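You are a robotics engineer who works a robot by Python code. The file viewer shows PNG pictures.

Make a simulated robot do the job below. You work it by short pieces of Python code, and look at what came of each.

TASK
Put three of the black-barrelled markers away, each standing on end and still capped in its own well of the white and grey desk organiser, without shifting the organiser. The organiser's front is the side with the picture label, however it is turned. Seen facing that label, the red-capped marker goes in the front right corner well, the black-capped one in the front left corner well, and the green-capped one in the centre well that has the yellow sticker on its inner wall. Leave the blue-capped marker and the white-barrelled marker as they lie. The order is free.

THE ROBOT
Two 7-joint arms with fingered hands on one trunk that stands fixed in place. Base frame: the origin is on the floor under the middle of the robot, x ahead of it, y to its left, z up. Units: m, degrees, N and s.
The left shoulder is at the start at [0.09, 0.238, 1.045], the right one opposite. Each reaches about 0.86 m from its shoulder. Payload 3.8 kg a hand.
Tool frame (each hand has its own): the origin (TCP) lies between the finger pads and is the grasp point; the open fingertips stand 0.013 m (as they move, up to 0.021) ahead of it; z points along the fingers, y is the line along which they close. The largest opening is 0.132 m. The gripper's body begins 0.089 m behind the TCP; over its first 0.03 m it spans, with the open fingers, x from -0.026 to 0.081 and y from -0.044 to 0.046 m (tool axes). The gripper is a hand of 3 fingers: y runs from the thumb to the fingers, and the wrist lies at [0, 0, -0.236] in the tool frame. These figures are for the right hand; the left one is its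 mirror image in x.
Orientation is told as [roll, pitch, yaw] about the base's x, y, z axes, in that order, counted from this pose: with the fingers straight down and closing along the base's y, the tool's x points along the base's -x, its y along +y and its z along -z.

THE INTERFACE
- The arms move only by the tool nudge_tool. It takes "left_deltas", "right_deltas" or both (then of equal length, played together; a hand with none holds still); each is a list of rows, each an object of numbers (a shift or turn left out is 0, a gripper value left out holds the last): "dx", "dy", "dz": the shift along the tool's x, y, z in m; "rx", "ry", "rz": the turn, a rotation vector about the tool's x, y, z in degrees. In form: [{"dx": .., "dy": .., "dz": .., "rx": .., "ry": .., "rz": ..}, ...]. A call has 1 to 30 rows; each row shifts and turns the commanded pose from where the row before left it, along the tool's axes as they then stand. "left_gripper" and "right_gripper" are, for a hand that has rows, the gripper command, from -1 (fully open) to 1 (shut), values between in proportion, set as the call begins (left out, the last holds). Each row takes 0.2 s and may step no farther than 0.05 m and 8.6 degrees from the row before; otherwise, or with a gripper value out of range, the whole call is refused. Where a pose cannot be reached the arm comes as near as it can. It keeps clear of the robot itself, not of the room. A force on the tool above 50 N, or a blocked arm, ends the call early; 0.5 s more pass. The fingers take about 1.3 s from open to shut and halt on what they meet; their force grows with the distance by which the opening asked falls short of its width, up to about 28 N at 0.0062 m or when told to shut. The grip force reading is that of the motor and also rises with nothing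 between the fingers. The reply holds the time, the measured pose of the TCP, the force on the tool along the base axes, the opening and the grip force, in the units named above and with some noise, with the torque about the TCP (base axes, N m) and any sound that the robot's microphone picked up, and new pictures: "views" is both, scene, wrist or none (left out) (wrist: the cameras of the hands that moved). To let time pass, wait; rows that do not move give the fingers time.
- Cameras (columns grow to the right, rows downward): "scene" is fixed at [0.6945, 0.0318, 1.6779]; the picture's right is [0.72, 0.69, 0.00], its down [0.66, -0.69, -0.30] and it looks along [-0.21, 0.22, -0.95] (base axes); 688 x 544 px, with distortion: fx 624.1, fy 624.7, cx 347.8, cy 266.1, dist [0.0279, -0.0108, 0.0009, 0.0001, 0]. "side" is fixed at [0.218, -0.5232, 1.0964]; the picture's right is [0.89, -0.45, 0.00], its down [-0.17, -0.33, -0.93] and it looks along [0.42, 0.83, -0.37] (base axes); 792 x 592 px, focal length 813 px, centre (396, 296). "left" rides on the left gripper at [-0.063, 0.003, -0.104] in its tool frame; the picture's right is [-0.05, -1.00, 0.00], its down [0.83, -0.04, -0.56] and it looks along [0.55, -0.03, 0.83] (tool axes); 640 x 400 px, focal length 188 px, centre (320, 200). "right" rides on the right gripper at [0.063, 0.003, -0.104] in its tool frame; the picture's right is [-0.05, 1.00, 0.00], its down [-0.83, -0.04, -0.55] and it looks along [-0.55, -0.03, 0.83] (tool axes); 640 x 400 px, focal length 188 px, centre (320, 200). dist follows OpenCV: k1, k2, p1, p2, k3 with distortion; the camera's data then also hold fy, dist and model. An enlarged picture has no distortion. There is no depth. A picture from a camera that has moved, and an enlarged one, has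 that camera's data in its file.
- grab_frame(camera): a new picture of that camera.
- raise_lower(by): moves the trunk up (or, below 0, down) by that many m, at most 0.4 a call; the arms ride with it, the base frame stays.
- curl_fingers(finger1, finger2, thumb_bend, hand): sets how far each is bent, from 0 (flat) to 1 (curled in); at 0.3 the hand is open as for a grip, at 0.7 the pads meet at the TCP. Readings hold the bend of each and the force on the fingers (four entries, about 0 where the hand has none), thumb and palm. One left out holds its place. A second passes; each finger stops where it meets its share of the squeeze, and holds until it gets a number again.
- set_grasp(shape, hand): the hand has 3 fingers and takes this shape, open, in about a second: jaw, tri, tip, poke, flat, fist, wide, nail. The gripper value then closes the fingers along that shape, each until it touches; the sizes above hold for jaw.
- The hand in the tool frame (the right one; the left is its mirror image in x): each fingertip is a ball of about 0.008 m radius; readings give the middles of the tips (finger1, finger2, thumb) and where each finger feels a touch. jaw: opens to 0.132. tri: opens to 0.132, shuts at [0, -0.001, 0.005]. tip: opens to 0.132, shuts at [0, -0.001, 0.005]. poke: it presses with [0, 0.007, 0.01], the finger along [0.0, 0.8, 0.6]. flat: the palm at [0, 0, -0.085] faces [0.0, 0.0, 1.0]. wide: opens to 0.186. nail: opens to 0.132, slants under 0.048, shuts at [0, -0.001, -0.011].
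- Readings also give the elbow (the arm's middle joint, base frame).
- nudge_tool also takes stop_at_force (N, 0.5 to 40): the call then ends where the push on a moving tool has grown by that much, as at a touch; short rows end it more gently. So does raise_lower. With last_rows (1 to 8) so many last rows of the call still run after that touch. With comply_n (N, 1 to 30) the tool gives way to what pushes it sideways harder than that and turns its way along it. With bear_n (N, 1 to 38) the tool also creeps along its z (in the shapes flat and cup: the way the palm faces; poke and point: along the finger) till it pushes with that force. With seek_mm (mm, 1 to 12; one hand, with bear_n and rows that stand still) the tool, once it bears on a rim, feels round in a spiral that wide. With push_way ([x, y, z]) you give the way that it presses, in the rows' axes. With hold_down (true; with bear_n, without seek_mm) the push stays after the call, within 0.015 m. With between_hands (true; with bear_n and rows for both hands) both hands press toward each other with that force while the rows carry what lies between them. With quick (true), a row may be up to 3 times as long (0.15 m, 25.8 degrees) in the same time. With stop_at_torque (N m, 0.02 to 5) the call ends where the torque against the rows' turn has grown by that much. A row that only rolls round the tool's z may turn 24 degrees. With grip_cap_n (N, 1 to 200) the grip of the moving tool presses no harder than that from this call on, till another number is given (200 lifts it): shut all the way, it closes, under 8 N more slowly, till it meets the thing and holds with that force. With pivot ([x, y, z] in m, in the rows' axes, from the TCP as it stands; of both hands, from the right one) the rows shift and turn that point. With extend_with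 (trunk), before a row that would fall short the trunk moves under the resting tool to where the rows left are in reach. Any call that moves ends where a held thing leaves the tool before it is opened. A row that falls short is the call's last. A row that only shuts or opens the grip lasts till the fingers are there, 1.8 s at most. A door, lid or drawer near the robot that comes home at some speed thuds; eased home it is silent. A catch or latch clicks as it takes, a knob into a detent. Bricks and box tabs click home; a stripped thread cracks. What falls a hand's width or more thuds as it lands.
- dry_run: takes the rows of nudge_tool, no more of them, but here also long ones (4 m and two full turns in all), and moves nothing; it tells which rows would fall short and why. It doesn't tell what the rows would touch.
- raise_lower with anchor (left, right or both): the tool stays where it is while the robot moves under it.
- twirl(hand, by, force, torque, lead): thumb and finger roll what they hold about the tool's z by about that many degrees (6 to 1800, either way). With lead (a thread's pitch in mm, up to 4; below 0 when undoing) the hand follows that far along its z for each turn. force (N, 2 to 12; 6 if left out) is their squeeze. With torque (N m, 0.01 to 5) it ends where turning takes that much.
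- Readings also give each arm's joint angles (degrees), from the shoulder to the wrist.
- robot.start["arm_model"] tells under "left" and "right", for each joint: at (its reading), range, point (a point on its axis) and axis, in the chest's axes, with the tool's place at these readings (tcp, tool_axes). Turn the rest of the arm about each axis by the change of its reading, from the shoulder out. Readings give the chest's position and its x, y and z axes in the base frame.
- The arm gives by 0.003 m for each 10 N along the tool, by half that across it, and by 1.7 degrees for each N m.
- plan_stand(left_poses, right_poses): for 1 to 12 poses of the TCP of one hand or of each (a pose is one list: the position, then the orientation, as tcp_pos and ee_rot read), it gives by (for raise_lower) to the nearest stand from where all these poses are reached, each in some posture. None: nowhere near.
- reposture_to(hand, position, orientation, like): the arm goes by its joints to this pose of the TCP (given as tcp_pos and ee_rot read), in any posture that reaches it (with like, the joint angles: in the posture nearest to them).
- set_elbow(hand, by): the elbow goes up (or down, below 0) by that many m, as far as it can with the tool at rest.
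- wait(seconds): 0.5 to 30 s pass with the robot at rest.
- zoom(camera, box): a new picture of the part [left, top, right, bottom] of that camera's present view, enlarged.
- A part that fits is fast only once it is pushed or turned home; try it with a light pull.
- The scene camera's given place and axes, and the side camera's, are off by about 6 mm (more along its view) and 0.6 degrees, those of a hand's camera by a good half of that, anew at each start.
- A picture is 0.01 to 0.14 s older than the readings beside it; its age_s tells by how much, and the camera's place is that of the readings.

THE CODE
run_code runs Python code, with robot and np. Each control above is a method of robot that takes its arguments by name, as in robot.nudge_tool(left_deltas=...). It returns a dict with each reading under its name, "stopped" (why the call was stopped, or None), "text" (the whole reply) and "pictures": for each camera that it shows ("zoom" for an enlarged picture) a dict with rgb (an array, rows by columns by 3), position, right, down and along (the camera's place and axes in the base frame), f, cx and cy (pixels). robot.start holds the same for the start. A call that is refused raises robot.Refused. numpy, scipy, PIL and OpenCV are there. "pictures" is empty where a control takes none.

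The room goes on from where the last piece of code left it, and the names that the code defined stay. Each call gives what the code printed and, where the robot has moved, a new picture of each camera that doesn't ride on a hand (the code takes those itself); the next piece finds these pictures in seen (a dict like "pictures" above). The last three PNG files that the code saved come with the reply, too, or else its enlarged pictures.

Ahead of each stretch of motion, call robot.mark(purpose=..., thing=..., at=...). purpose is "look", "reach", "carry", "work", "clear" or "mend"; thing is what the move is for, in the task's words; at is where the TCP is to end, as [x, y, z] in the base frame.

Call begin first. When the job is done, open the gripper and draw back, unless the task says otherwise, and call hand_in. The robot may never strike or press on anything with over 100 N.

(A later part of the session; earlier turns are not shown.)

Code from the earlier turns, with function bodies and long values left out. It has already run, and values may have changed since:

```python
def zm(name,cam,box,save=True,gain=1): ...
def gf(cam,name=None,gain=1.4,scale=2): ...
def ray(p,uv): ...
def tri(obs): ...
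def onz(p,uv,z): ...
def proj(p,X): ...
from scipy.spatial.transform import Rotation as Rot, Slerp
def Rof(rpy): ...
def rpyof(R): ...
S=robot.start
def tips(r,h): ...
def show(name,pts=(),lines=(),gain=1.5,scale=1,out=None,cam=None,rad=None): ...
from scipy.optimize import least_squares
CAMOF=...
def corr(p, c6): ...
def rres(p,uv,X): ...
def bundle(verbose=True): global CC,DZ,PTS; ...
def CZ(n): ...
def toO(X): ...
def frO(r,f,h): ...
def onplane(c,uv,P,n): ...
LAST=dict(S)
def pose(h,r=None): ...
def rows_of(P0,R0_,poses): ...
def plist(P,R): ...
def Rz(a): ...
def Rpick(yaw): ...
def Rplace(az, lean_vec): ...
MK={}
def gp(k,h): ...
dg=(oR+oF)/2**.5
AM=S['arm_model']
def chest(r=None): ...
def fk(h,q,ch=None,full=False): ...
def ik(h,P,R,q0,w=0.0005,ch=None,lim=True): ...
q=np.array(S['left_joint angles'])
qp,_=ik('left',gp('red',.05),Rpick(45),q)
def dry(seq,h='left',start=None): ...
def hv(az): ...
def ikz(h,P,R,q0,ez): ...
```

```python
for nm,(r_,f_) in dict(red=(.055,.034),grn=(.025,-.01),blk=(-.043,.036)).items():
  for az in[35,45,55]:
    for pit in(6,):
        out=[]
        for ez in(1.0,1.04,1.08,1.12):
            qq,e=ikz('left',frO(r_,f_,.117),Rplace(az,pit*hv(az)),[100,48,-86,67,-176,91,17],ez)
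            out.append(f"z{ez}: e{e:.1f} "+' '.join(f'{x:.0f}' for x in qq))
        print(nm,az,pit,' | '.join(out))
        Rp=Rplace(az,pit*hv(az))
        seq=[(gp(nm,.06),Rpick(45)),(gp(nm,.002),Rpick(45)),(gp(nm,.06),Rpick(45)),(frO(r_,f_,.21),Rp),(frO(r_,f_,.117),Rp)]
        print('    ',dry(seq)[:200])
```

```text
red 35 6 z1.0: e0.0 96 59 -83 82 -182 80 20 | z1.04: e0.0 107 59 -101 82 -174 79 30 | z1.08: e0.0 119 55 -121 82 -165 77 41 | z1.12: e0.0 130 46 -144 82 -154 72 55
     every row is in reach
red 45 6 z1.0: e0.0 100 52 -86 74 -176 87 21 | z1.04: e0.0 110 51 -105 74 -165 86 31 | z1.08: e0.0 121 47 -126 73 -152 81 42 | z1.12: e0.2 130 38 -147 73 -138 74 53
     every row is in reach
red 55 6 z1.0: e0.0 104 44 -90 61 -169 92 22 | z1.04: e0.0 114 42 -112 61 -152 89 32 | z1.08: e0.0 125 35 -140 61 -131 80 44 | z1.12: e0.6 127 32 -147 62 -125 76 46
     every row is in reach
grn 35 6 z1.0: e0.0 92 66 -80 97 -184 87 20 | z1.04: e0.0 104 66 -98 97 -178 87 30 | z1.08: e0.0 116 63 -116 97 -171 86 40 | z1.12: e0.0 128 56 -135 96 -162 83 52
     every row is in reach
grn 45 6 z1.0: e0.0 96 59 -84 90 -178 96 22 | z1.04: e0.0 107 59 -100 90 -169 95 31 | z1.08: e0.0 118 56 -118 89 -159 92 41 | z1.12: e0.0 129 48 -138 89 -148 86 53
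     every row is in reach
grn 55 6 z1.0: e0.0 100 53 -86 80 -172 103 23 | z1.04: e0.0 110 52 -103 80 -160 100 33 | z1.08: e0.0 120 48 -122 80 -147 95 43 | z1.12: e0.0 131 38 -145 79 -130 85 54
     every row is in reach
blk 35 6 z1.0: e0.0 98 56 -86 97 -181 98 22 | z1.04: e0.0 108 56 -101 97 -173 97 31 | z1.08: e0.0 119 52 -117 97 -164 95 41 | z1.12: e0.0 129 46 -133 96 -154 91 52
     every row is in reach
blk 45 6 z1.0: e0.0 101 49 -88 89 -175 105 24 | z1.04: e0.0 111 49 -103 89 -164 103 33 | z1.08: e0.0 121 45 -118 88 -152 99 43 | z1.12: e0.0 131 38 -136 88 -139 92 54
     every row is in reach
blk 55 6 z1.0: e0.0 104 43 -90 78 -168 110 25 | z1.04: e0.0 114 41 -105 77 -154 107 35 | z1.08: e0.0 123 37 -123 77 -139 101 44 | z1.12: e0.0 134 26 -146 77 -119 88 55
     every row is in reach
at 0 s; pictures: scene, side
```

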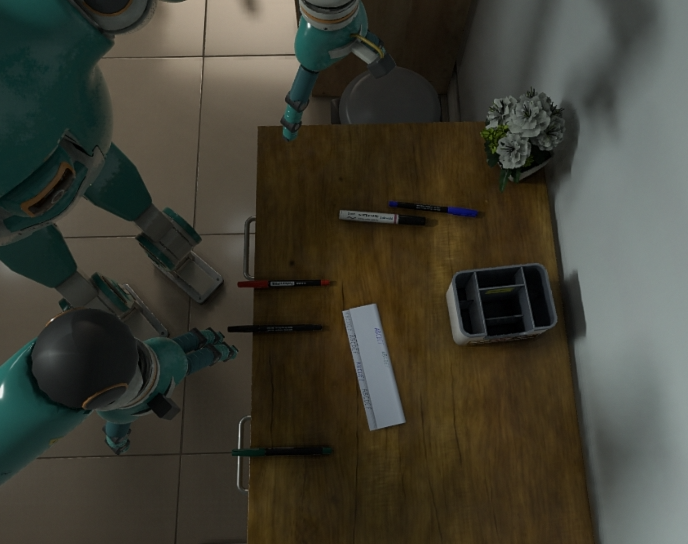

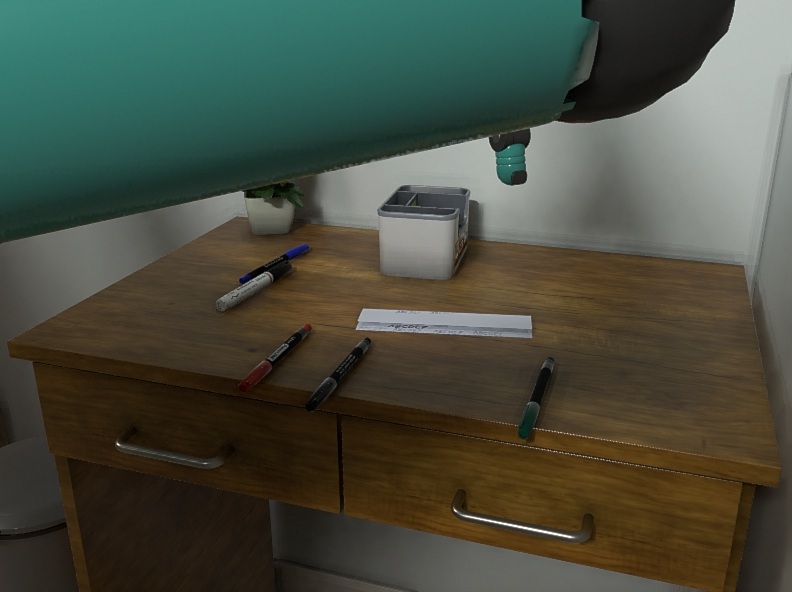

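```python
qr=np.array(S['right_joint angles'])
for P_,rpy in[([0.52,-0.17,1.08],[0,-20,0]),([0.56,-0.17,1.08],[0,-15,0]),([0.56,-0.17,0.99],[0,0,0]),([0.56,-0.15,1.12],[0,-20,0]),([0.52,-0.12,1.12],[15,-20,0]),([0.52,-0.16,1.05],[0,-10,0])]:
    qq,e=ik('right',np.array(P_),Rof(rpy),qr); pts=fk('right',qq,full=True)[2]
    sd=CZ('side0'); best=-1e9
    for a,b in[(pts[1],pts[3]),(pts[3],pts[5])]:
        for t in np.linspace(0,1,40):
            X=a+(b-a)*t; u,v=proj(sd,X); zc=(X-sd['position'])@sd['along']
            rr=0.048*813/zc
            if abs(u-430)<rr and zc>0.05: best=max(best,v+np.sqrt(rr**2-(u-430)**2))
    print(P_,rpy,qq.round(0),round(e,2),'elbow',pts[3],'wrist',pts[5],'low edge',round(best), dry([(np.array(P_),Rof(rpy))],'right')[:100])
```

```text
[0.52, -0.17, 1.08] [0, -20, 0] [ 121.   64.  -43.  104.   91. -115.  -24.] 0.0 elbow [ 0.3554 -0.405   1.1372] wrist [ 0.4391 -0.17    1.3021] low edge 90 every row is in reach
[0.56, -0.17, 1.08] [0, -15, 0] [ 123.   60.  -48.   90.   90. -115.  -32.] 0.0 elbow [ 0.3674 -0.3818  1.1431] wrist [ 0.4988 -0.17    1.3083] low edge 52 every row is in reach
[0.56, -0.17, 0.99] [0, 0, 0] [ 115.   56.  -51.   83.   93. -115.  -35.] 0.0 elbow [ 0.3816 -0.3735  1.099 ] wrist [ 0.5599 -0.17    1.2263] low edge 208 every row is in reach
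[0.56, -0.15, 1.12] [0, -20, 0] [ 129.   58.  -49.   88.   88. -115.  -31.] 0.0 elbow [ 0.3669 -0.3658  1.1682] wrist [ 0.4791 -0.15    1.3421] low edge -63 every row is in reach
[0.52, -0.12, 1.12] [15, -20, 0] [ 120.   60.  -35.   99.   95. -110.  -24.] 0.0 elbow [ 0.366  -0.3893  1.1336] wrist [ 0.4418 -0.1812  1.3345] low edge 96 every row is in reach
[0.52, -0.16, 1.05] [0, -10, 0] [ 121.   61.  -48.   97.   96. -115.  -25.] 0.0 elbow [ 0.3651 -0.3918  1.132 ] wrist [ 0.4789 -0.16    1.2827] low edge 104 every row is in reach
at 0 s; pictures: scene, side
```

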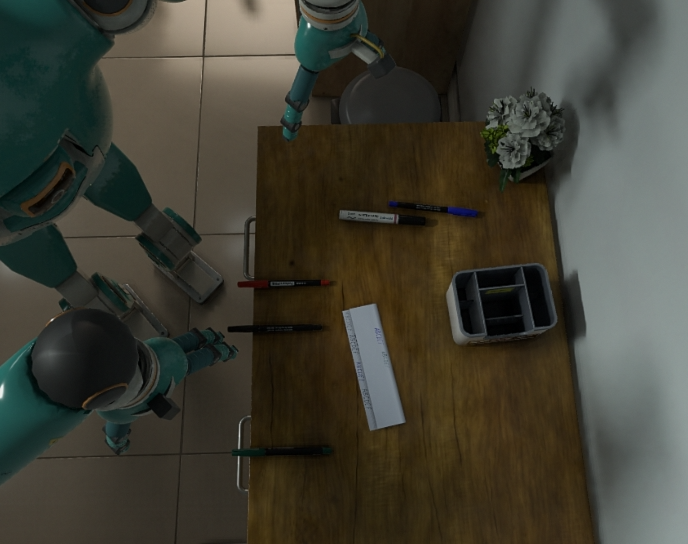

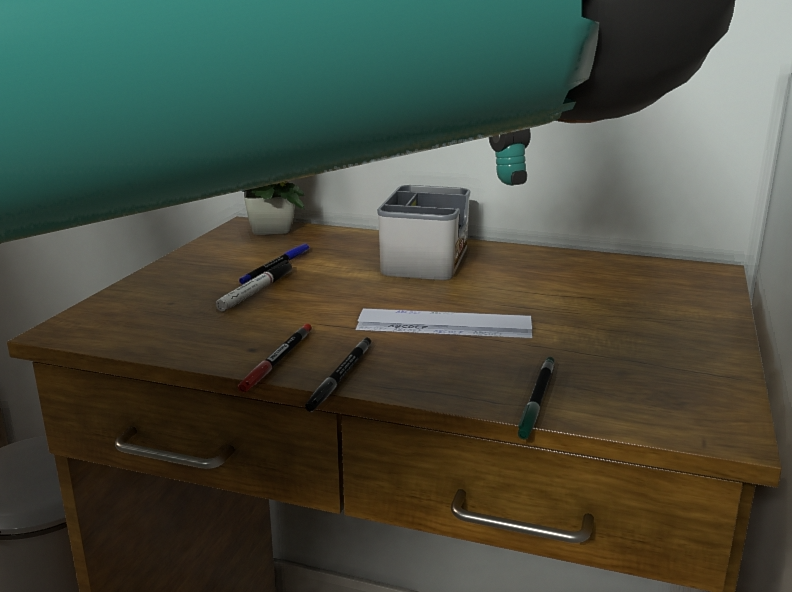

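```python
def smooth(n,ramp=0.3):
    t=(np.arange(1000)+.5)/1000; v=np.minimum(1,np.minimum(t,1-t)/ramp); s=np.r_[0,np.cumsum(v)]; s/=s[-1]
    return np.interp(np.arange(1,n+1)/n,np.linspace(0,1,1001),s)
def bez(ctrl,t):
    c=[np.array(x,float) for x in ctrl]
    while len(c)>1: c=[a*(1-t)+b*t for a,b in zip(c,c[1:])]
    return c[0]
def sstep(t,a,b):
    x=np.clip((t-a)/(b-a),0,1); return x*x*(3-2*x)
def curve(ctrl,Ra,Rb,win=(0,1),vmax=0.04,wmax=7.5,n=None,ramp=0.25):
    ts=np.linspace(0,1,301); w=Rot.from_matrix(Rb@Ra.T).as_rotvec()
    Ps=np.array([bez(ctrl,t) for t in ts]); fs=sstep(ts,*win)
    ds=np.hypot(np.linalg.norm(np.diff(Ps,axis=0),axis=1)/vmax,np.abs(np.diff(fs))*np.degrees(np.linalg.norm(w))/wmax)
    s=np.r_[0,np.cumsum(ds)]
    n=n or max(2,int(np.ceil(s[-1]/(1-ramp))))
    tt=np.interp(smooth(n,ramp)*s[-1],s,ts)
    return [(bez(ctrl,t),Rot.from_rotvec(w*sstep(t,*win)).as_matrix()@Ra) for t in tt]
def rep(r,h='left'):
    global LAST
    LAST.update({k:v for k,v in r.items() if k not in('pictures','text')})
    print('stopped:',r['stopped'],'t',r.get('time_s'))
    for k in['tcp_pos','ee_rot','force','gripper_width','gripper_force','finger forces','fingertips','joint angles','elbow']:
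        print(' ',k,r.get(h+'_'+k))
    ex=[k for k in r if k not in S and k not in('pictures',)]
    for k in ex: print(' ',k,r[k])
    return r
def gval(w): return float(1-2*w/0.132)
robot.mark(purpose='reach',thing='red-capped marker',at=[float(x) for x in gp('red',0.003)])
r=rep(robot.set_grasp(shape='nail',hand='left'))
P,R=pose('left'); T=gp('red',0.035)
L=curve([P,T+[0,0,0.13],T],R,Rpick(45),win=(0,.9))
Pr,Rr=pose('right'); Tr=np.array([0.56,-0.17,1.10])
Rt=curve([Pr,Tr],Rr,Rof([0,-18,0]),n=len(L))
print(len(L),robot.dry_run(left_deltas=rows_of(P,R,L),right_deltas=rows_of(Pr,Rr,Rt))['text'])
r=rep(robot.nudge_tool(left_deltas=rows_of(P,R,L),right_deltas=rows_of(Pr,Rr,Rt),left_gripper=gval(0.024)))
print(r['text'])
gf('left','l1'); CAMOF['l1']='left'
```

```text
stopped: None t 0.9
  tcp_pos [0.3789, 0.3374, 1.0151]
  ee_rot [0.0, 0.1, 0.1]
  force [-0.3, 0.4, -0.1]
  gripper_width 0.1319
  gripper_force 0.1
  finger forces [0.0, 0.0, 0.1, 0.0, 0.1, 0.1]
  fingertips [[-0.0122, 0.0734, 0.0059], [0.0115, 0.0743, 0.0053], [-0.0003, -0.0747, 0.0039]]
  joint angles [83.4, 97.6, -16.4, 118.4, -63.0, 115.2, -36.2]
  elbow [0.2019, 0.5327, 1.1123]
14 every row is in reach
left fingertips at the last pose, as now bent (base frame): [[0.425, 0.247, 0.779], [0.408, 0.23, 0.779], [0.522, 0.134, 0.78]]
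right fingertips at the last pose, as now bent (base frame): [[0.55, -0.096, 1.092], [0.573, -0.096, 1.099], [0.561, -0.245, 1.096]]
stopped: None t 4.1
  tcp_pos [0.4696, 0.1877, 0.7832]
  ee_rot [0.1, 0.0, 44.8]
  force [-0.2, 0.3, 0.2]
  gripper_width 0.0234
  gripper_force 0.0
  finger forces [0.1, 0.0, 0.0, 0.0, 0.0, 0.0]
  fingertips [[-0.0117, 0.0204, -0.011], [0.0116, 0.0201, -0.0107], [0.0002, -0.0209, -0.0112]]
  joint angles [89.0, 66.4, -56.3, 115.2, -96.7, 93.6, 22.7]
  elbow [0.3295, 0.4533, 1.0042]
  left joints allow a turn about the tool's z of [190.0, -150.0]
  right joints allow a turn about the tool's z of [200.0, -140.0]
time_s: 4.1
left_tcp_pos: [0.4696, 0.1877, 0.7832]
left_ee_rot: [0.1, 0.0, 44.8]
left_force: [-0.2, 0.3, 0.2]
left_wrist_torque: [-0.04, 0.01, 0.02]
left_gripper_width: 0.0234
left_gripper_force: 0.0
left_shape: nail
left_bend: [0.68, 0.68, 0.52]
left_finger forces: [0.1, 0.0, 0.0, 0.0, 0.0, 0.0]
left_fingertips: [[-0.0117, 0.0204, -0.011], [0.0116, 0.0201, -0.0107], [0.0002, -0.0209, -0.0112]]
left_joint angles: [89.0, 66.4, -56.3, 115.2, -96.7, 93.6, 22.7]
left_elbow: [0.3295, 0.4533, 1.0042]
right_tcp_pos: [0.5586, -0.1702, 1.0989]
right_ee_rot: [0.1, -18.0, 0.0]
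right_force: [-0.4, 0.3, -0.3]
right_wrist_torque: [0.02, 0.04, -0.01]
right_gripper_width: 0.1321
right_gripper_force: 0.1
right_shape: jaw
right_bend: [0.3, 0.3, 0.3]
right_finger forces: [0.0, 0.1, 0.0, 0.1, 0.0, 0.0]
right_fingertips: [[0.012, 0.0742, 0.0047], [-0.0116, 0.0735, 0.0046], [0.0, -0.0755, 0.004]]
right_joint angles: [138.2, 66.8, -69.3, 91.5, 99.4, -102.6, -32.8]
right_elbow: [0.3366, -0.4001, 1.2]
left joints allow a turn about the tool's z of: [190.0, -150.0]
right joints allow a turn about the tool's z of: [200.0, -140.0]
trunk travel left (down, up): [-0.35, 0.132]
chest position: [0.0468, 0.0011, 1.0496]
chest axes: [[0.8746, 0.0, -0.4848], [0.0, 1.0, 0.0], [0.4848, 0.0, 0.8746]]
at 4 s; pictures: scene, side, l1.png
```

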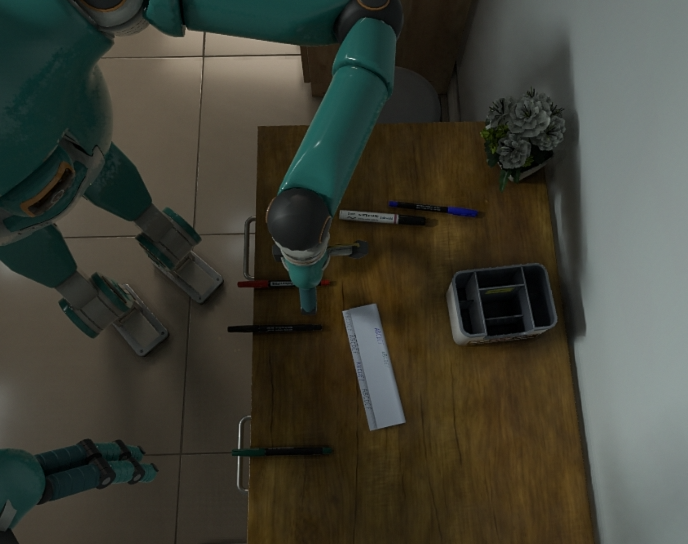

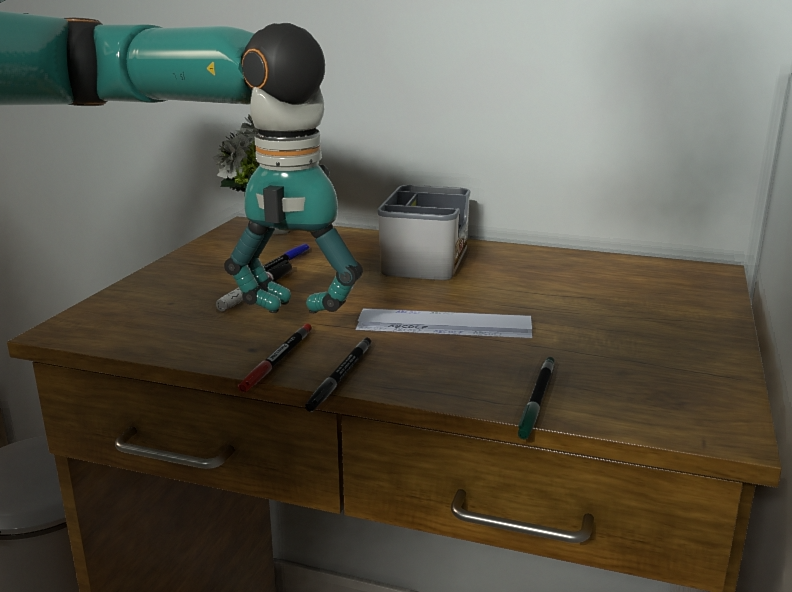

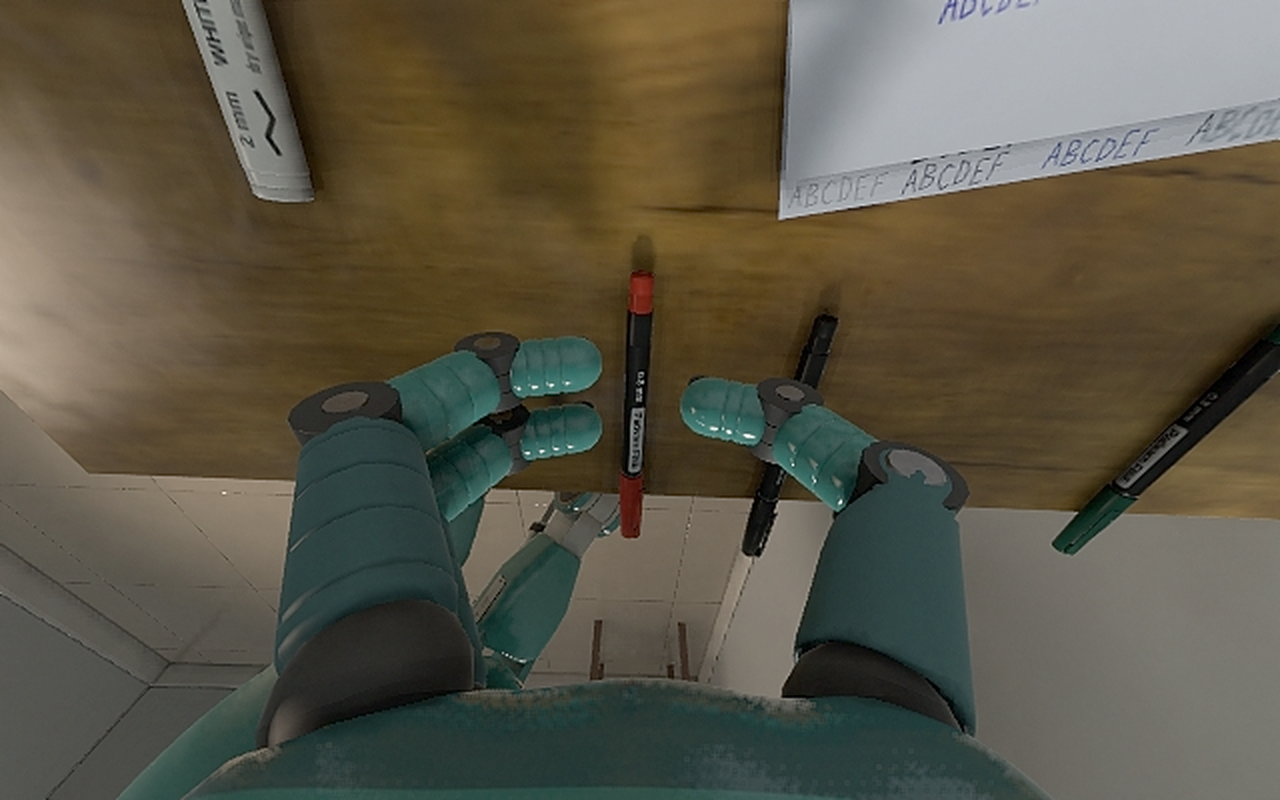

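```python
zm('s1','side',[215,240,385,400],save=False); CAMOF['s1']='side'
zm('l1z','left',[230,120,410,280],save=False); CAMOF['l1z']='left'
tl=tips(LAST,'left')
show('s1',list(tl),rad=0.0085,cam=CZ('s1'),lines=[(PTS['red_cap'],PTS['red_tail'])],scale=2)
show('l1z',list(tl),rad=0.0085,cam=CZ('l1z'),lines=[(PTS['red_cap'],PTS['red_tail']),(PTS['blk_cap'],PTS['blk_tail'])],scale=2)
```

```text
s1 (592, 792, 3) {'position': array([ 0.218 , -0.5232,  1.0964]), 'right': array([ 0.8941, -0.4479,  0.    ]), 'down': array([-0.1673, -0.3339, -0.9277]), 'along': array([ 0.4155,  0.8294, -0.3734]), 'f': 3009.0, 'cx': 751.2, 'cy': 207.2, 'age_s': 0.027}
l1z (400, 640, 3) {'position': array([0.5115, 0.2333, 0.8868]), 'right': array([ 0.7399, -0.6728, -0.0017]), 'down': array([-0.5596, -0.6169,  0.5534]), 'along': array([-0.3733, -0.4085, -0.833 ]), 'f': 469.0, 'cx': 320.0, 'cy': 200.0, 'age_s': 0.029}
at 4 s; pictures: s1.png, l1z.png
```

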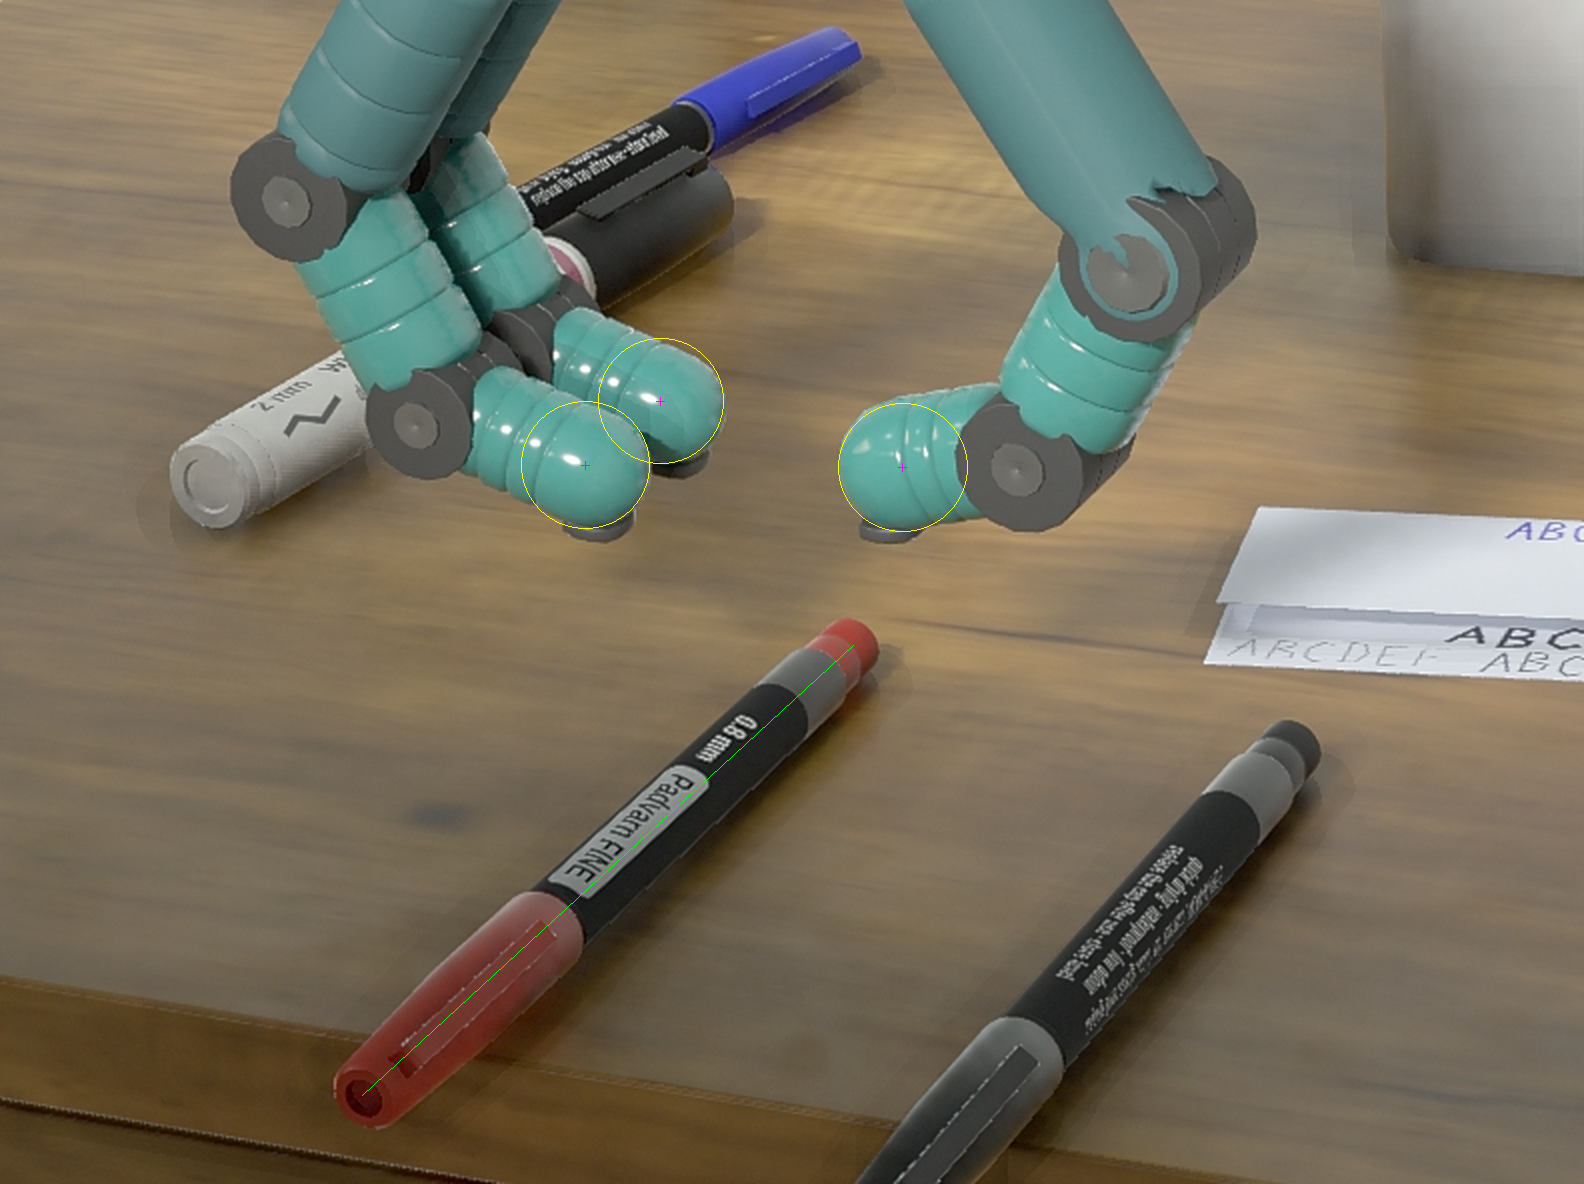

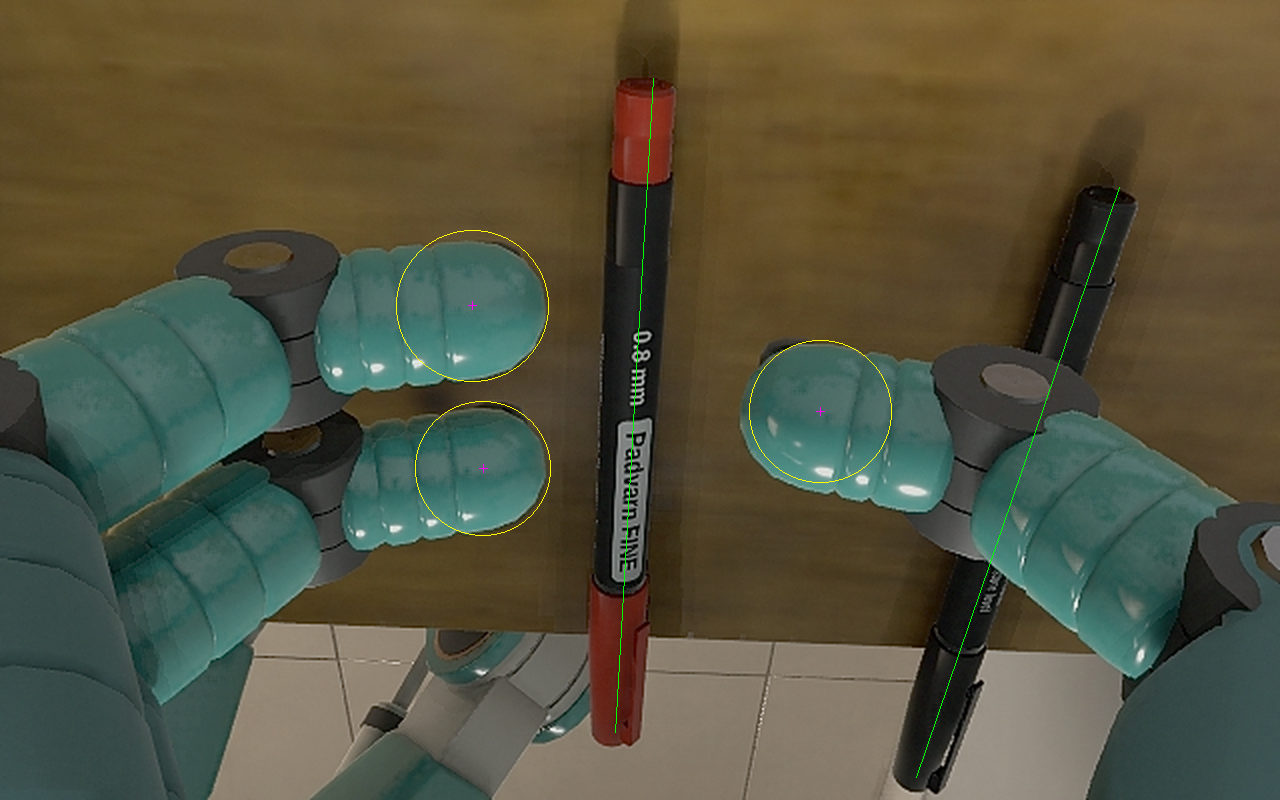

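```python
def still(n): return [dict(dx=0.0) for _ in range(n)]
vv=np.array([-1,1,0])/2**.5
P,R=pose('left'); T=gp('red',0.004)+0.0004*vv
L=curve([P,T],R,Rpick(45),n=3)
r=rep(robot.nudge_tool(left_deltas=rows_of(P,R,L)))
r=rep(robot.nudge_tool(left_deltas=still(4),bear_n=3))
print(r['text'][:600])
```

```text
stopped: None t 5.2
  tcp_pos [0.4703, 0.1881, 0.7532]
  ee_rot [-0.1, 0.0, 45.1]
  force [-0.5, 0.2, 0.3]
  gripper_width 0.0234
  gripper_force 0.1
  finger forces [0.0, 0.0, 0.1, 0.0, 0.0, 0.0]
  fingertips [[-0.0117, 0.0204, -0.011], [0.0116, 0.0201, -0.0107], [0.0002, -0.0209, -0.0112]]
  joint angles [86.0, 65.5, -57.7, 114.6, -100.3, 90.7, 22.3]
  elbow [0.3283, 0.452, 0.9924]
  left joints allow a turn about the tool's z of [190.0, -150.0]
stopped: None t 6.3
  tcp_pos [0.4693, 0.1892, 0.7483]
  ee_rot [-0.1, 0.0, 45.1]
  force [-0.2, -0.8, -0.3]
  gripper_width 0.0234
  gripper_force 0.1
  finger forces [0.0, 0.1, 0.0, 0.0, 0.1, 0.1]
  fingertips [[-0.0117, 0.0204, -0.011], [0.0116, 0.0201, -0.0107], [0.0002, -0.0209, -0.0112]]
  joint angles [85.6, 65.3, -58.0, 114.4, -100.9, 90.3, 22.2]
  elbow [0.3251, 0.454, 0.9891]
  left_mean force [0.12, -0.09, -0.08]
  right_mean force [-0.04, 0.14, 0.33]
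  left joints allow a turn about the tool's z of [190.0, -150.0]
time_s: 6.3
left_tcp_pos: [0.4693, 0.1892, 0.7483]
left_ee_rot: [-0.1, 0.0, 45.1]
left_force: [-0.2, -0.8, -0.3]
left_mean force: [0.12, -0.09, -0.08]
left_wrist_torque: [0.01, -0.02, 0.0]
left_gripper_width: 0.0234
left_gripper_force: 0.1
left_shape: nail
left_bend: [0.68, 0.68, 0.52]
left_finger forces: [0.0, 0.1, 0.0, 0.0, 0.1, 0.1]
left_fingertips: [[-0.0117, 0.0204, -0.011], [0.0116, 0.0201, -0.0107], [0.0002, -0.0209, -0.0112]]
left_joint angles: [85.6, 65.3, -58.0, 114.4, -100.9, 90.3, 22.2]
left_elbow: [0.3251, 0.454, 0.9891]
right_tcp_pos: [0.5585, -0.1699, 1.0989]
right_ee_rot: [0.1,
at 6 s; pictures: scene, side
```

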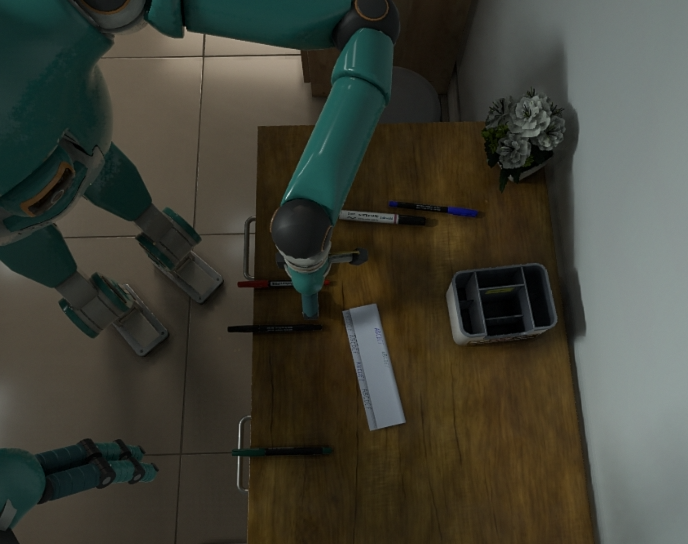

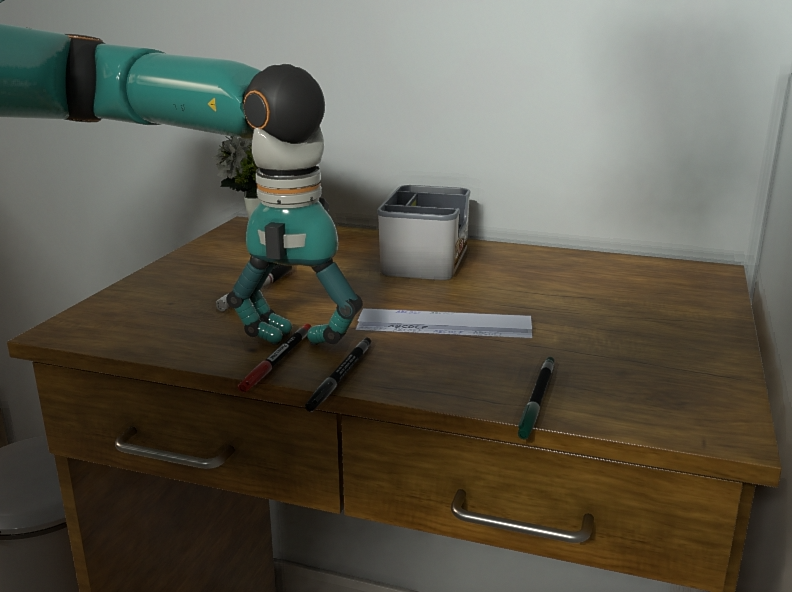

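```python
zm('s2','side',[225,275,375,390],save=False); CAMOF['s2']='side'
tl=tips(LAST,'left')
show('s2',[np.r_[t[:2],DZ] for t in tl],cam=CZ('s2'),scale=2)
print(tl)
zm('s2h','side',[210,160,370,280],gain=1.5); CAMOF['s2h']='side'
zm('t2h','scene',[255,215,385,325],gain=1.8); CAMOF['t2h']='scene'
```

```text
s2 (592, 792, 3) {'position': array([ 0.218 , -0.5232,  1.0964]), 'right': array([ 0.8941, -0.4479,  0.    ]), 'down': array([-0.1673, -0.3339, -0.9277]), 'along': array([ 0.4155,  0.8294, -0.3734]), 'f': 4186.5, 'cx': 890.2, 'cy': 108.1, 'age_s': 0.035}
[[0.4631 0.2119 0.7593]
 [0.4469 0.1952 0.759 ]
 [0.4839 0.1743 0.7595]]
s2h (592, 792, 3) {'position': array([ 0.218 , -0.5232,  1.0964]), 'right': array([ 0.8941, -0.4479,  0.    ]), 'down': array([-0.1673, -0.3339, -0.9277]), 'along': array([ 0.4155,  0.8294, -0.3734]), 'f': 4012.0, 'cx': 918.9, 'cy': 670.9, 'age_s': 0.035}
t2h (541, 688, 3) {'position': array([0.6945, 0.0318, 1.6779]), 'right': array([0.72 , 0.694, 0.   ]), 'down': array([ 0.662 , -0.6868, -0.3001]), 'along': array([-0.2083,  0.2161, -0.9539]), 'f': 3076.6, 'cx': 480.9, 'cy': 251.4, 'age_s': 0.018}
at 6 s; pictures: s2.png, s2h.png, t2h.png
```

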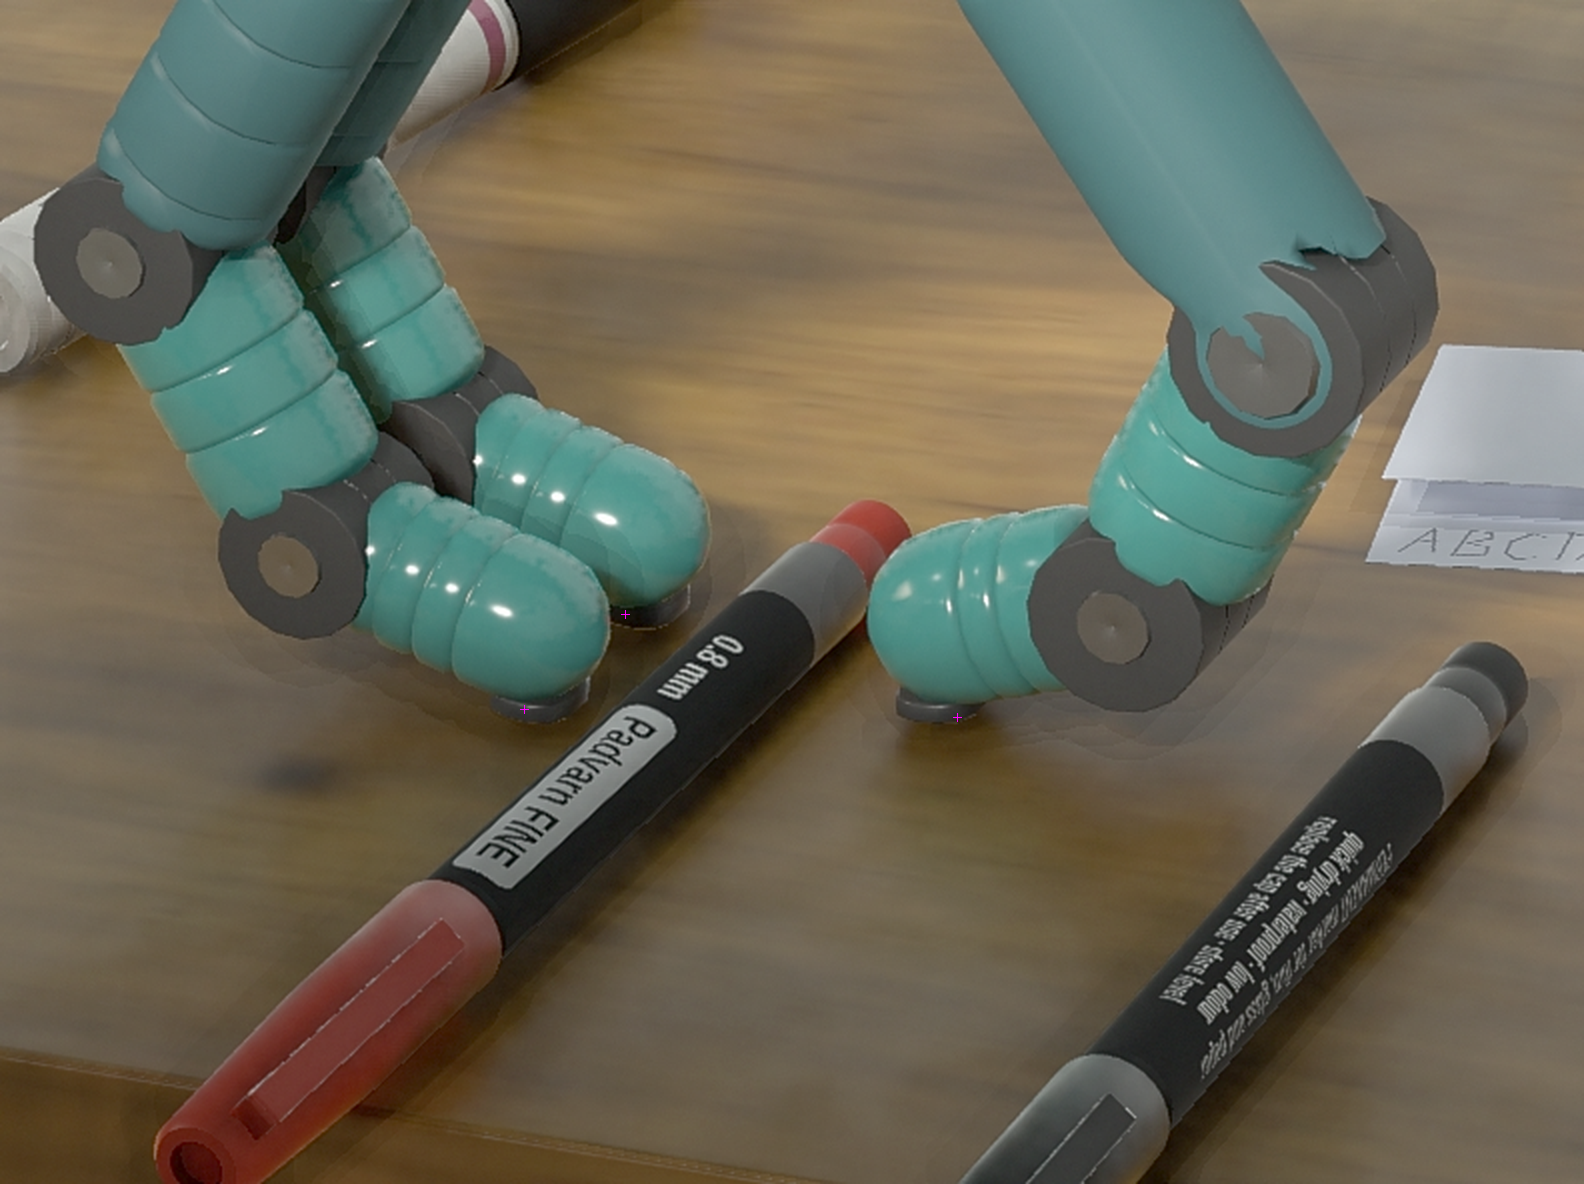

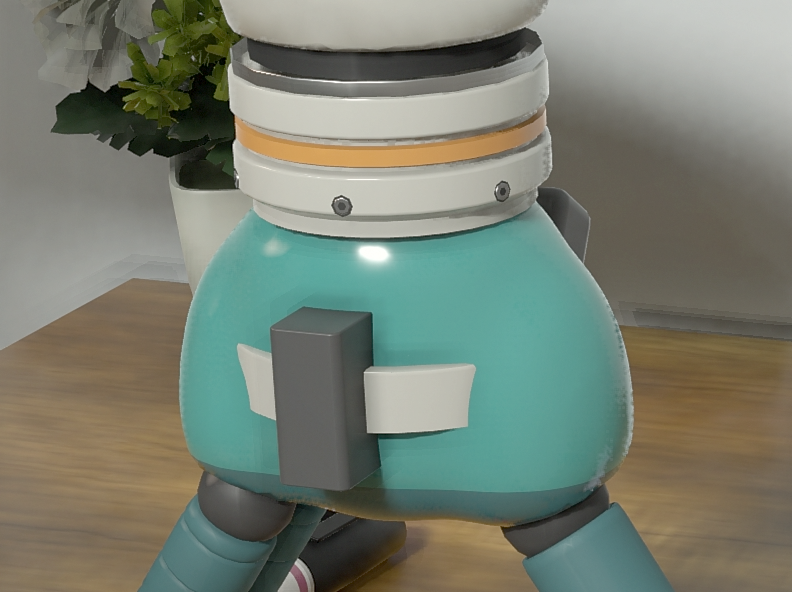

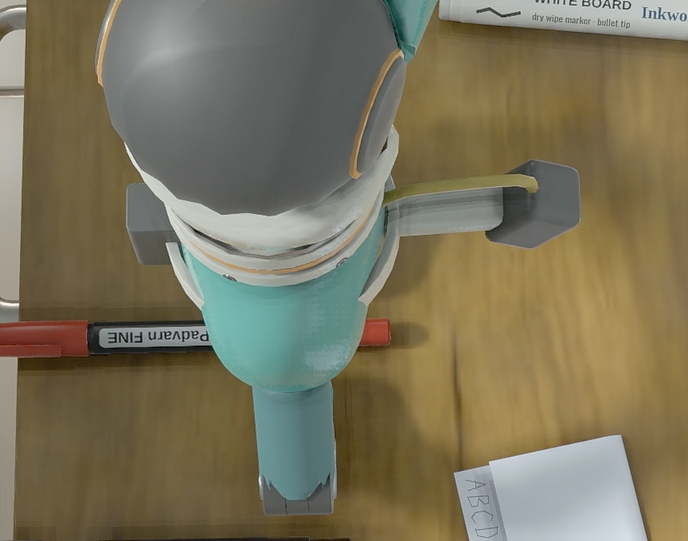

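```python
P,R=pose('left')
for a,b in[((271,329),(126,187)),((339,334),(128,236)),((345,489),(140,265))]:
    X,e=tri([(CZ('s2h'),a),(CZ('t2h'),b)]); print('block',R.T@(X-P),e)
r=rep(robot.nudge_tool(left_deltas=still(4),bear_n=3))
if r['left_mean force'][2]>1.0 or r['left_force'][2]>1.5:
    r=rep(robot.nudge_tool(left_deltas=still(5),left_gripper=1,grip_cap_n=5,bear_n=3))
zm('s3','side',[225,275,375,390],gain=1.5); CAMOF['s3']='side'
```

```text
block [ 0.0425  0.0051 -0.1337] [0.1, 0.1]
block [ 0.0419 -0.0088 -0.1338] [0.4, 0.4]
block [ 0.0418 -0.0078 -0.1037] [0.3, 0.3]
stopped: None t 7.3
  tcp_pos [0.469, 0.1882, 0.7466]
  ee_rot [-0.1, 0.0, 45.1]
  force [-0.1, -0.3, 4.8]
  gripper_width 0.0236
  gripper_force 0.0
  finger forces [1.7, 1.9, 0.0, 0.1, 0.4, 0.0]
  fingertips [[-0.0117, 0.0204, -0.011], [0.0116, 0.0201, -0.0107], [0.0002, -0.0209, -0.0112]]
  joint angles [85.4, 65.2, -58.1, 114.3, -101.1, 90.1, 22.2]
  elbow [0.3241, 0.4507, 0.9891]
  left_mean force [-0.18, 0.06, 1.26]
  left_touch [[-0.0106, 0.0171, -0.0024], [0.0113, 0.0163, -0.0038], [0.0005, -0.0212, -0.0025]]
  right_mean force [-0.08, -0.02, 0.15]
  left joints allow a turn about the tool's z of [190.0, -150.0]
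stopped: None t 8.7
  tcp_pos [0.4691, 0.1877, 0.745]
  ee_rot [-0.1, 0.0, 45.1]
  force [0.6, 0.5, 3.7]
  gripper_width 0.0077
  gripper_force 4.9
  finger forces [2.1, 2.2, 0.0, 0.0, 3.6, 0.1]
  fingertips [[-0.0124, 0.0106, -0.0118], [0.0117, 0.0096, -0.0118], [0.0004, -0.013, -0.0135]]
  joint angles [85.3, 65.2, -58.1, 114.3, -101.2, 90.0, 22.2]
  elbow [0.3241, 0.4507, 0.9891]
  left_mean force [0.05, 0.19, 3.21]
  left_touch [[-0.011, 0.0058, -0.008], [0.0111, 0.0077, -0.008], [-0.0003, -0.0095, -0.0083]]
  right_mean force [0.17, 0.0, -0.08]
  left joints allow a turn about the tool's z of [190.0, -160.0]
s3 (592, 792, 3) {'position': array([ 0.218 , -0.5232,  1.0964]), 'right': array([ 0.8941, -0.4479,  0.    ]), 'down': array([-0.1673, -0.3339, -0.9277]), 'along': array([ 0.4155,  0.8294, -0.3734]), 'f': 4186.5, 'cx': 890.2, 'cy': 108.1, 'age_s': 0.043}
at 9 s; pictures: scene, side, s3.png
```

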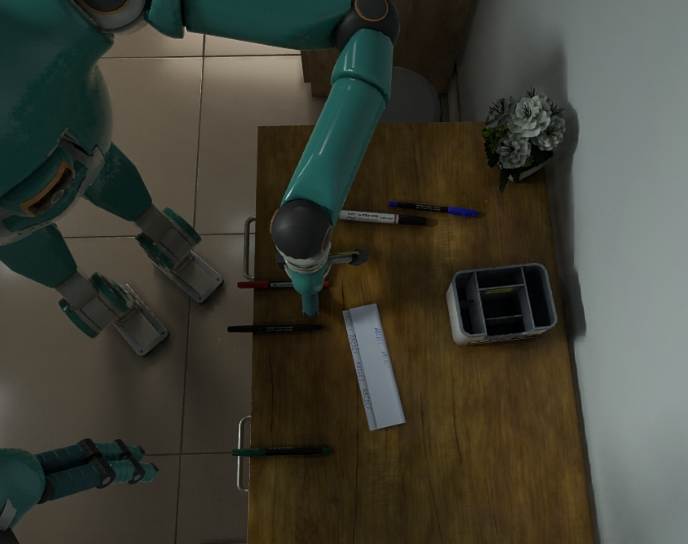

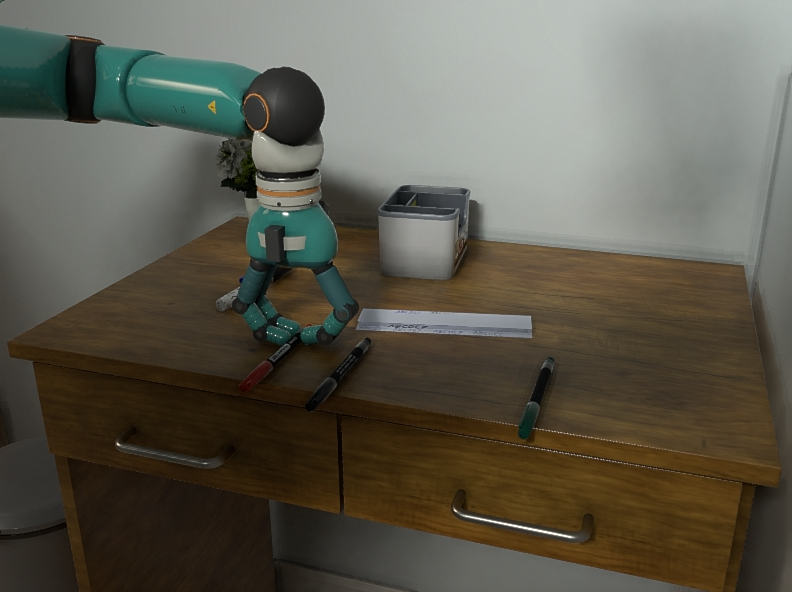

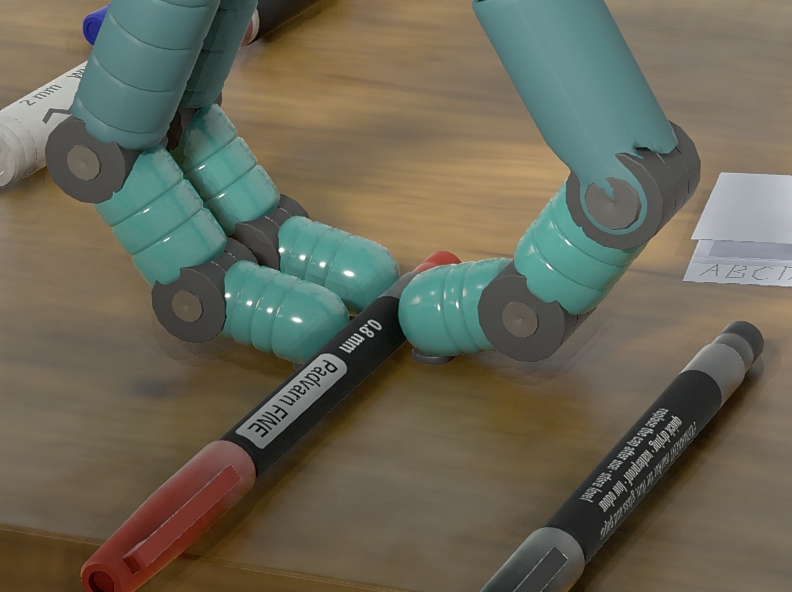

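```python
robot.mark(purpose='carry',thing='red-capped marker',at=[float(x) for x in frO(0.068,0.037,0.116)])
r=rep(robot.nudge_tool(left_deltas=[dict(dz=-0.008)]*5))
zm('s4','side',[215,245,375,385],gain=1.5); CAMOF['s4']='side'
zm('l4','left',[230,120,410,280],gain=1.5); CAMOF['l4']='left'
zm('t4','scene',[225,235,355,335],gain=1.8); CAMOF['t4']='scene'
```

```text
stopped: None t 10.0
  tcp_pos [0.4686, 0.1883, 0.7856]
  ee_rot [-0.2, -0.1, 45.1]
  force [-0.3, -0.8, -0.2]
  gripper_width 0.0071
  gripper_force 4.8
  finger forces [1.4, 1.3, 0.0, 0.0, 2.8, 0.1]
  fingertips [[-0.0124, 0.0106, -0.0118], [0.012, 0.0104, -0.0104], [0.0003, -0.0133, -0.0119]]
  joint angles [88.6, 66.7, -55.5, 115.8, -96.8, 93.7, 23.0]
  elbow [0.3288, 0.4544, 1.0041]
  left_touch [[-0.0108, 0.0033, -0.0101], [0.0118, 0.0028, -0.0099], [-0.0007, -0.0052, -0.0106]]
  left joints allow a turn about the tool's z of [190.0, -150.0]
s4 (592, 792, 3) {'position': array([ 0.218 , -0.5232,  1.0964]), 'right': array([ 0.8941, -0.4479,  0.    ]), 'down': array([-0.1673, -0.3339, -0.9277]), 'along': array([ 0.4155,  0.8294, -0.3734]), 'f': 3438.9, 'cx': 823.1, 'cy': 215.7, 'age_s': 0.048}
l4 (400, 640, 3) {'position': array([0.5119, 0.2337, 0.8888]), 'right': array([ 0.7446, -0.6675,  0.0043]), 'down': array([-0.5574, -0.6182,  0.5541]), 'along': array([-0.3672, -0.415 , -0.8325]), 'f': 469.0, 'cx': 320.0, 'cy': 200.0, 'age_s': 0.049}
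t4 (541, 688, 3) {'position': array([0.6945, 0.0318, 1.6779]), 'right': array([0.72 , 0.694, 0.   ]), 'down': array([ 0.662 , -0.6868, -0.3001]), 'along': array([-0.2083,  0.2161, -0.9539]), 'f': 3306.6, 'cx': 650.0, 'cy': 170.6, 'age_s': 0.031}
at 10 s; pictures: scene, side, s4.png, l4.png, t4.png
```

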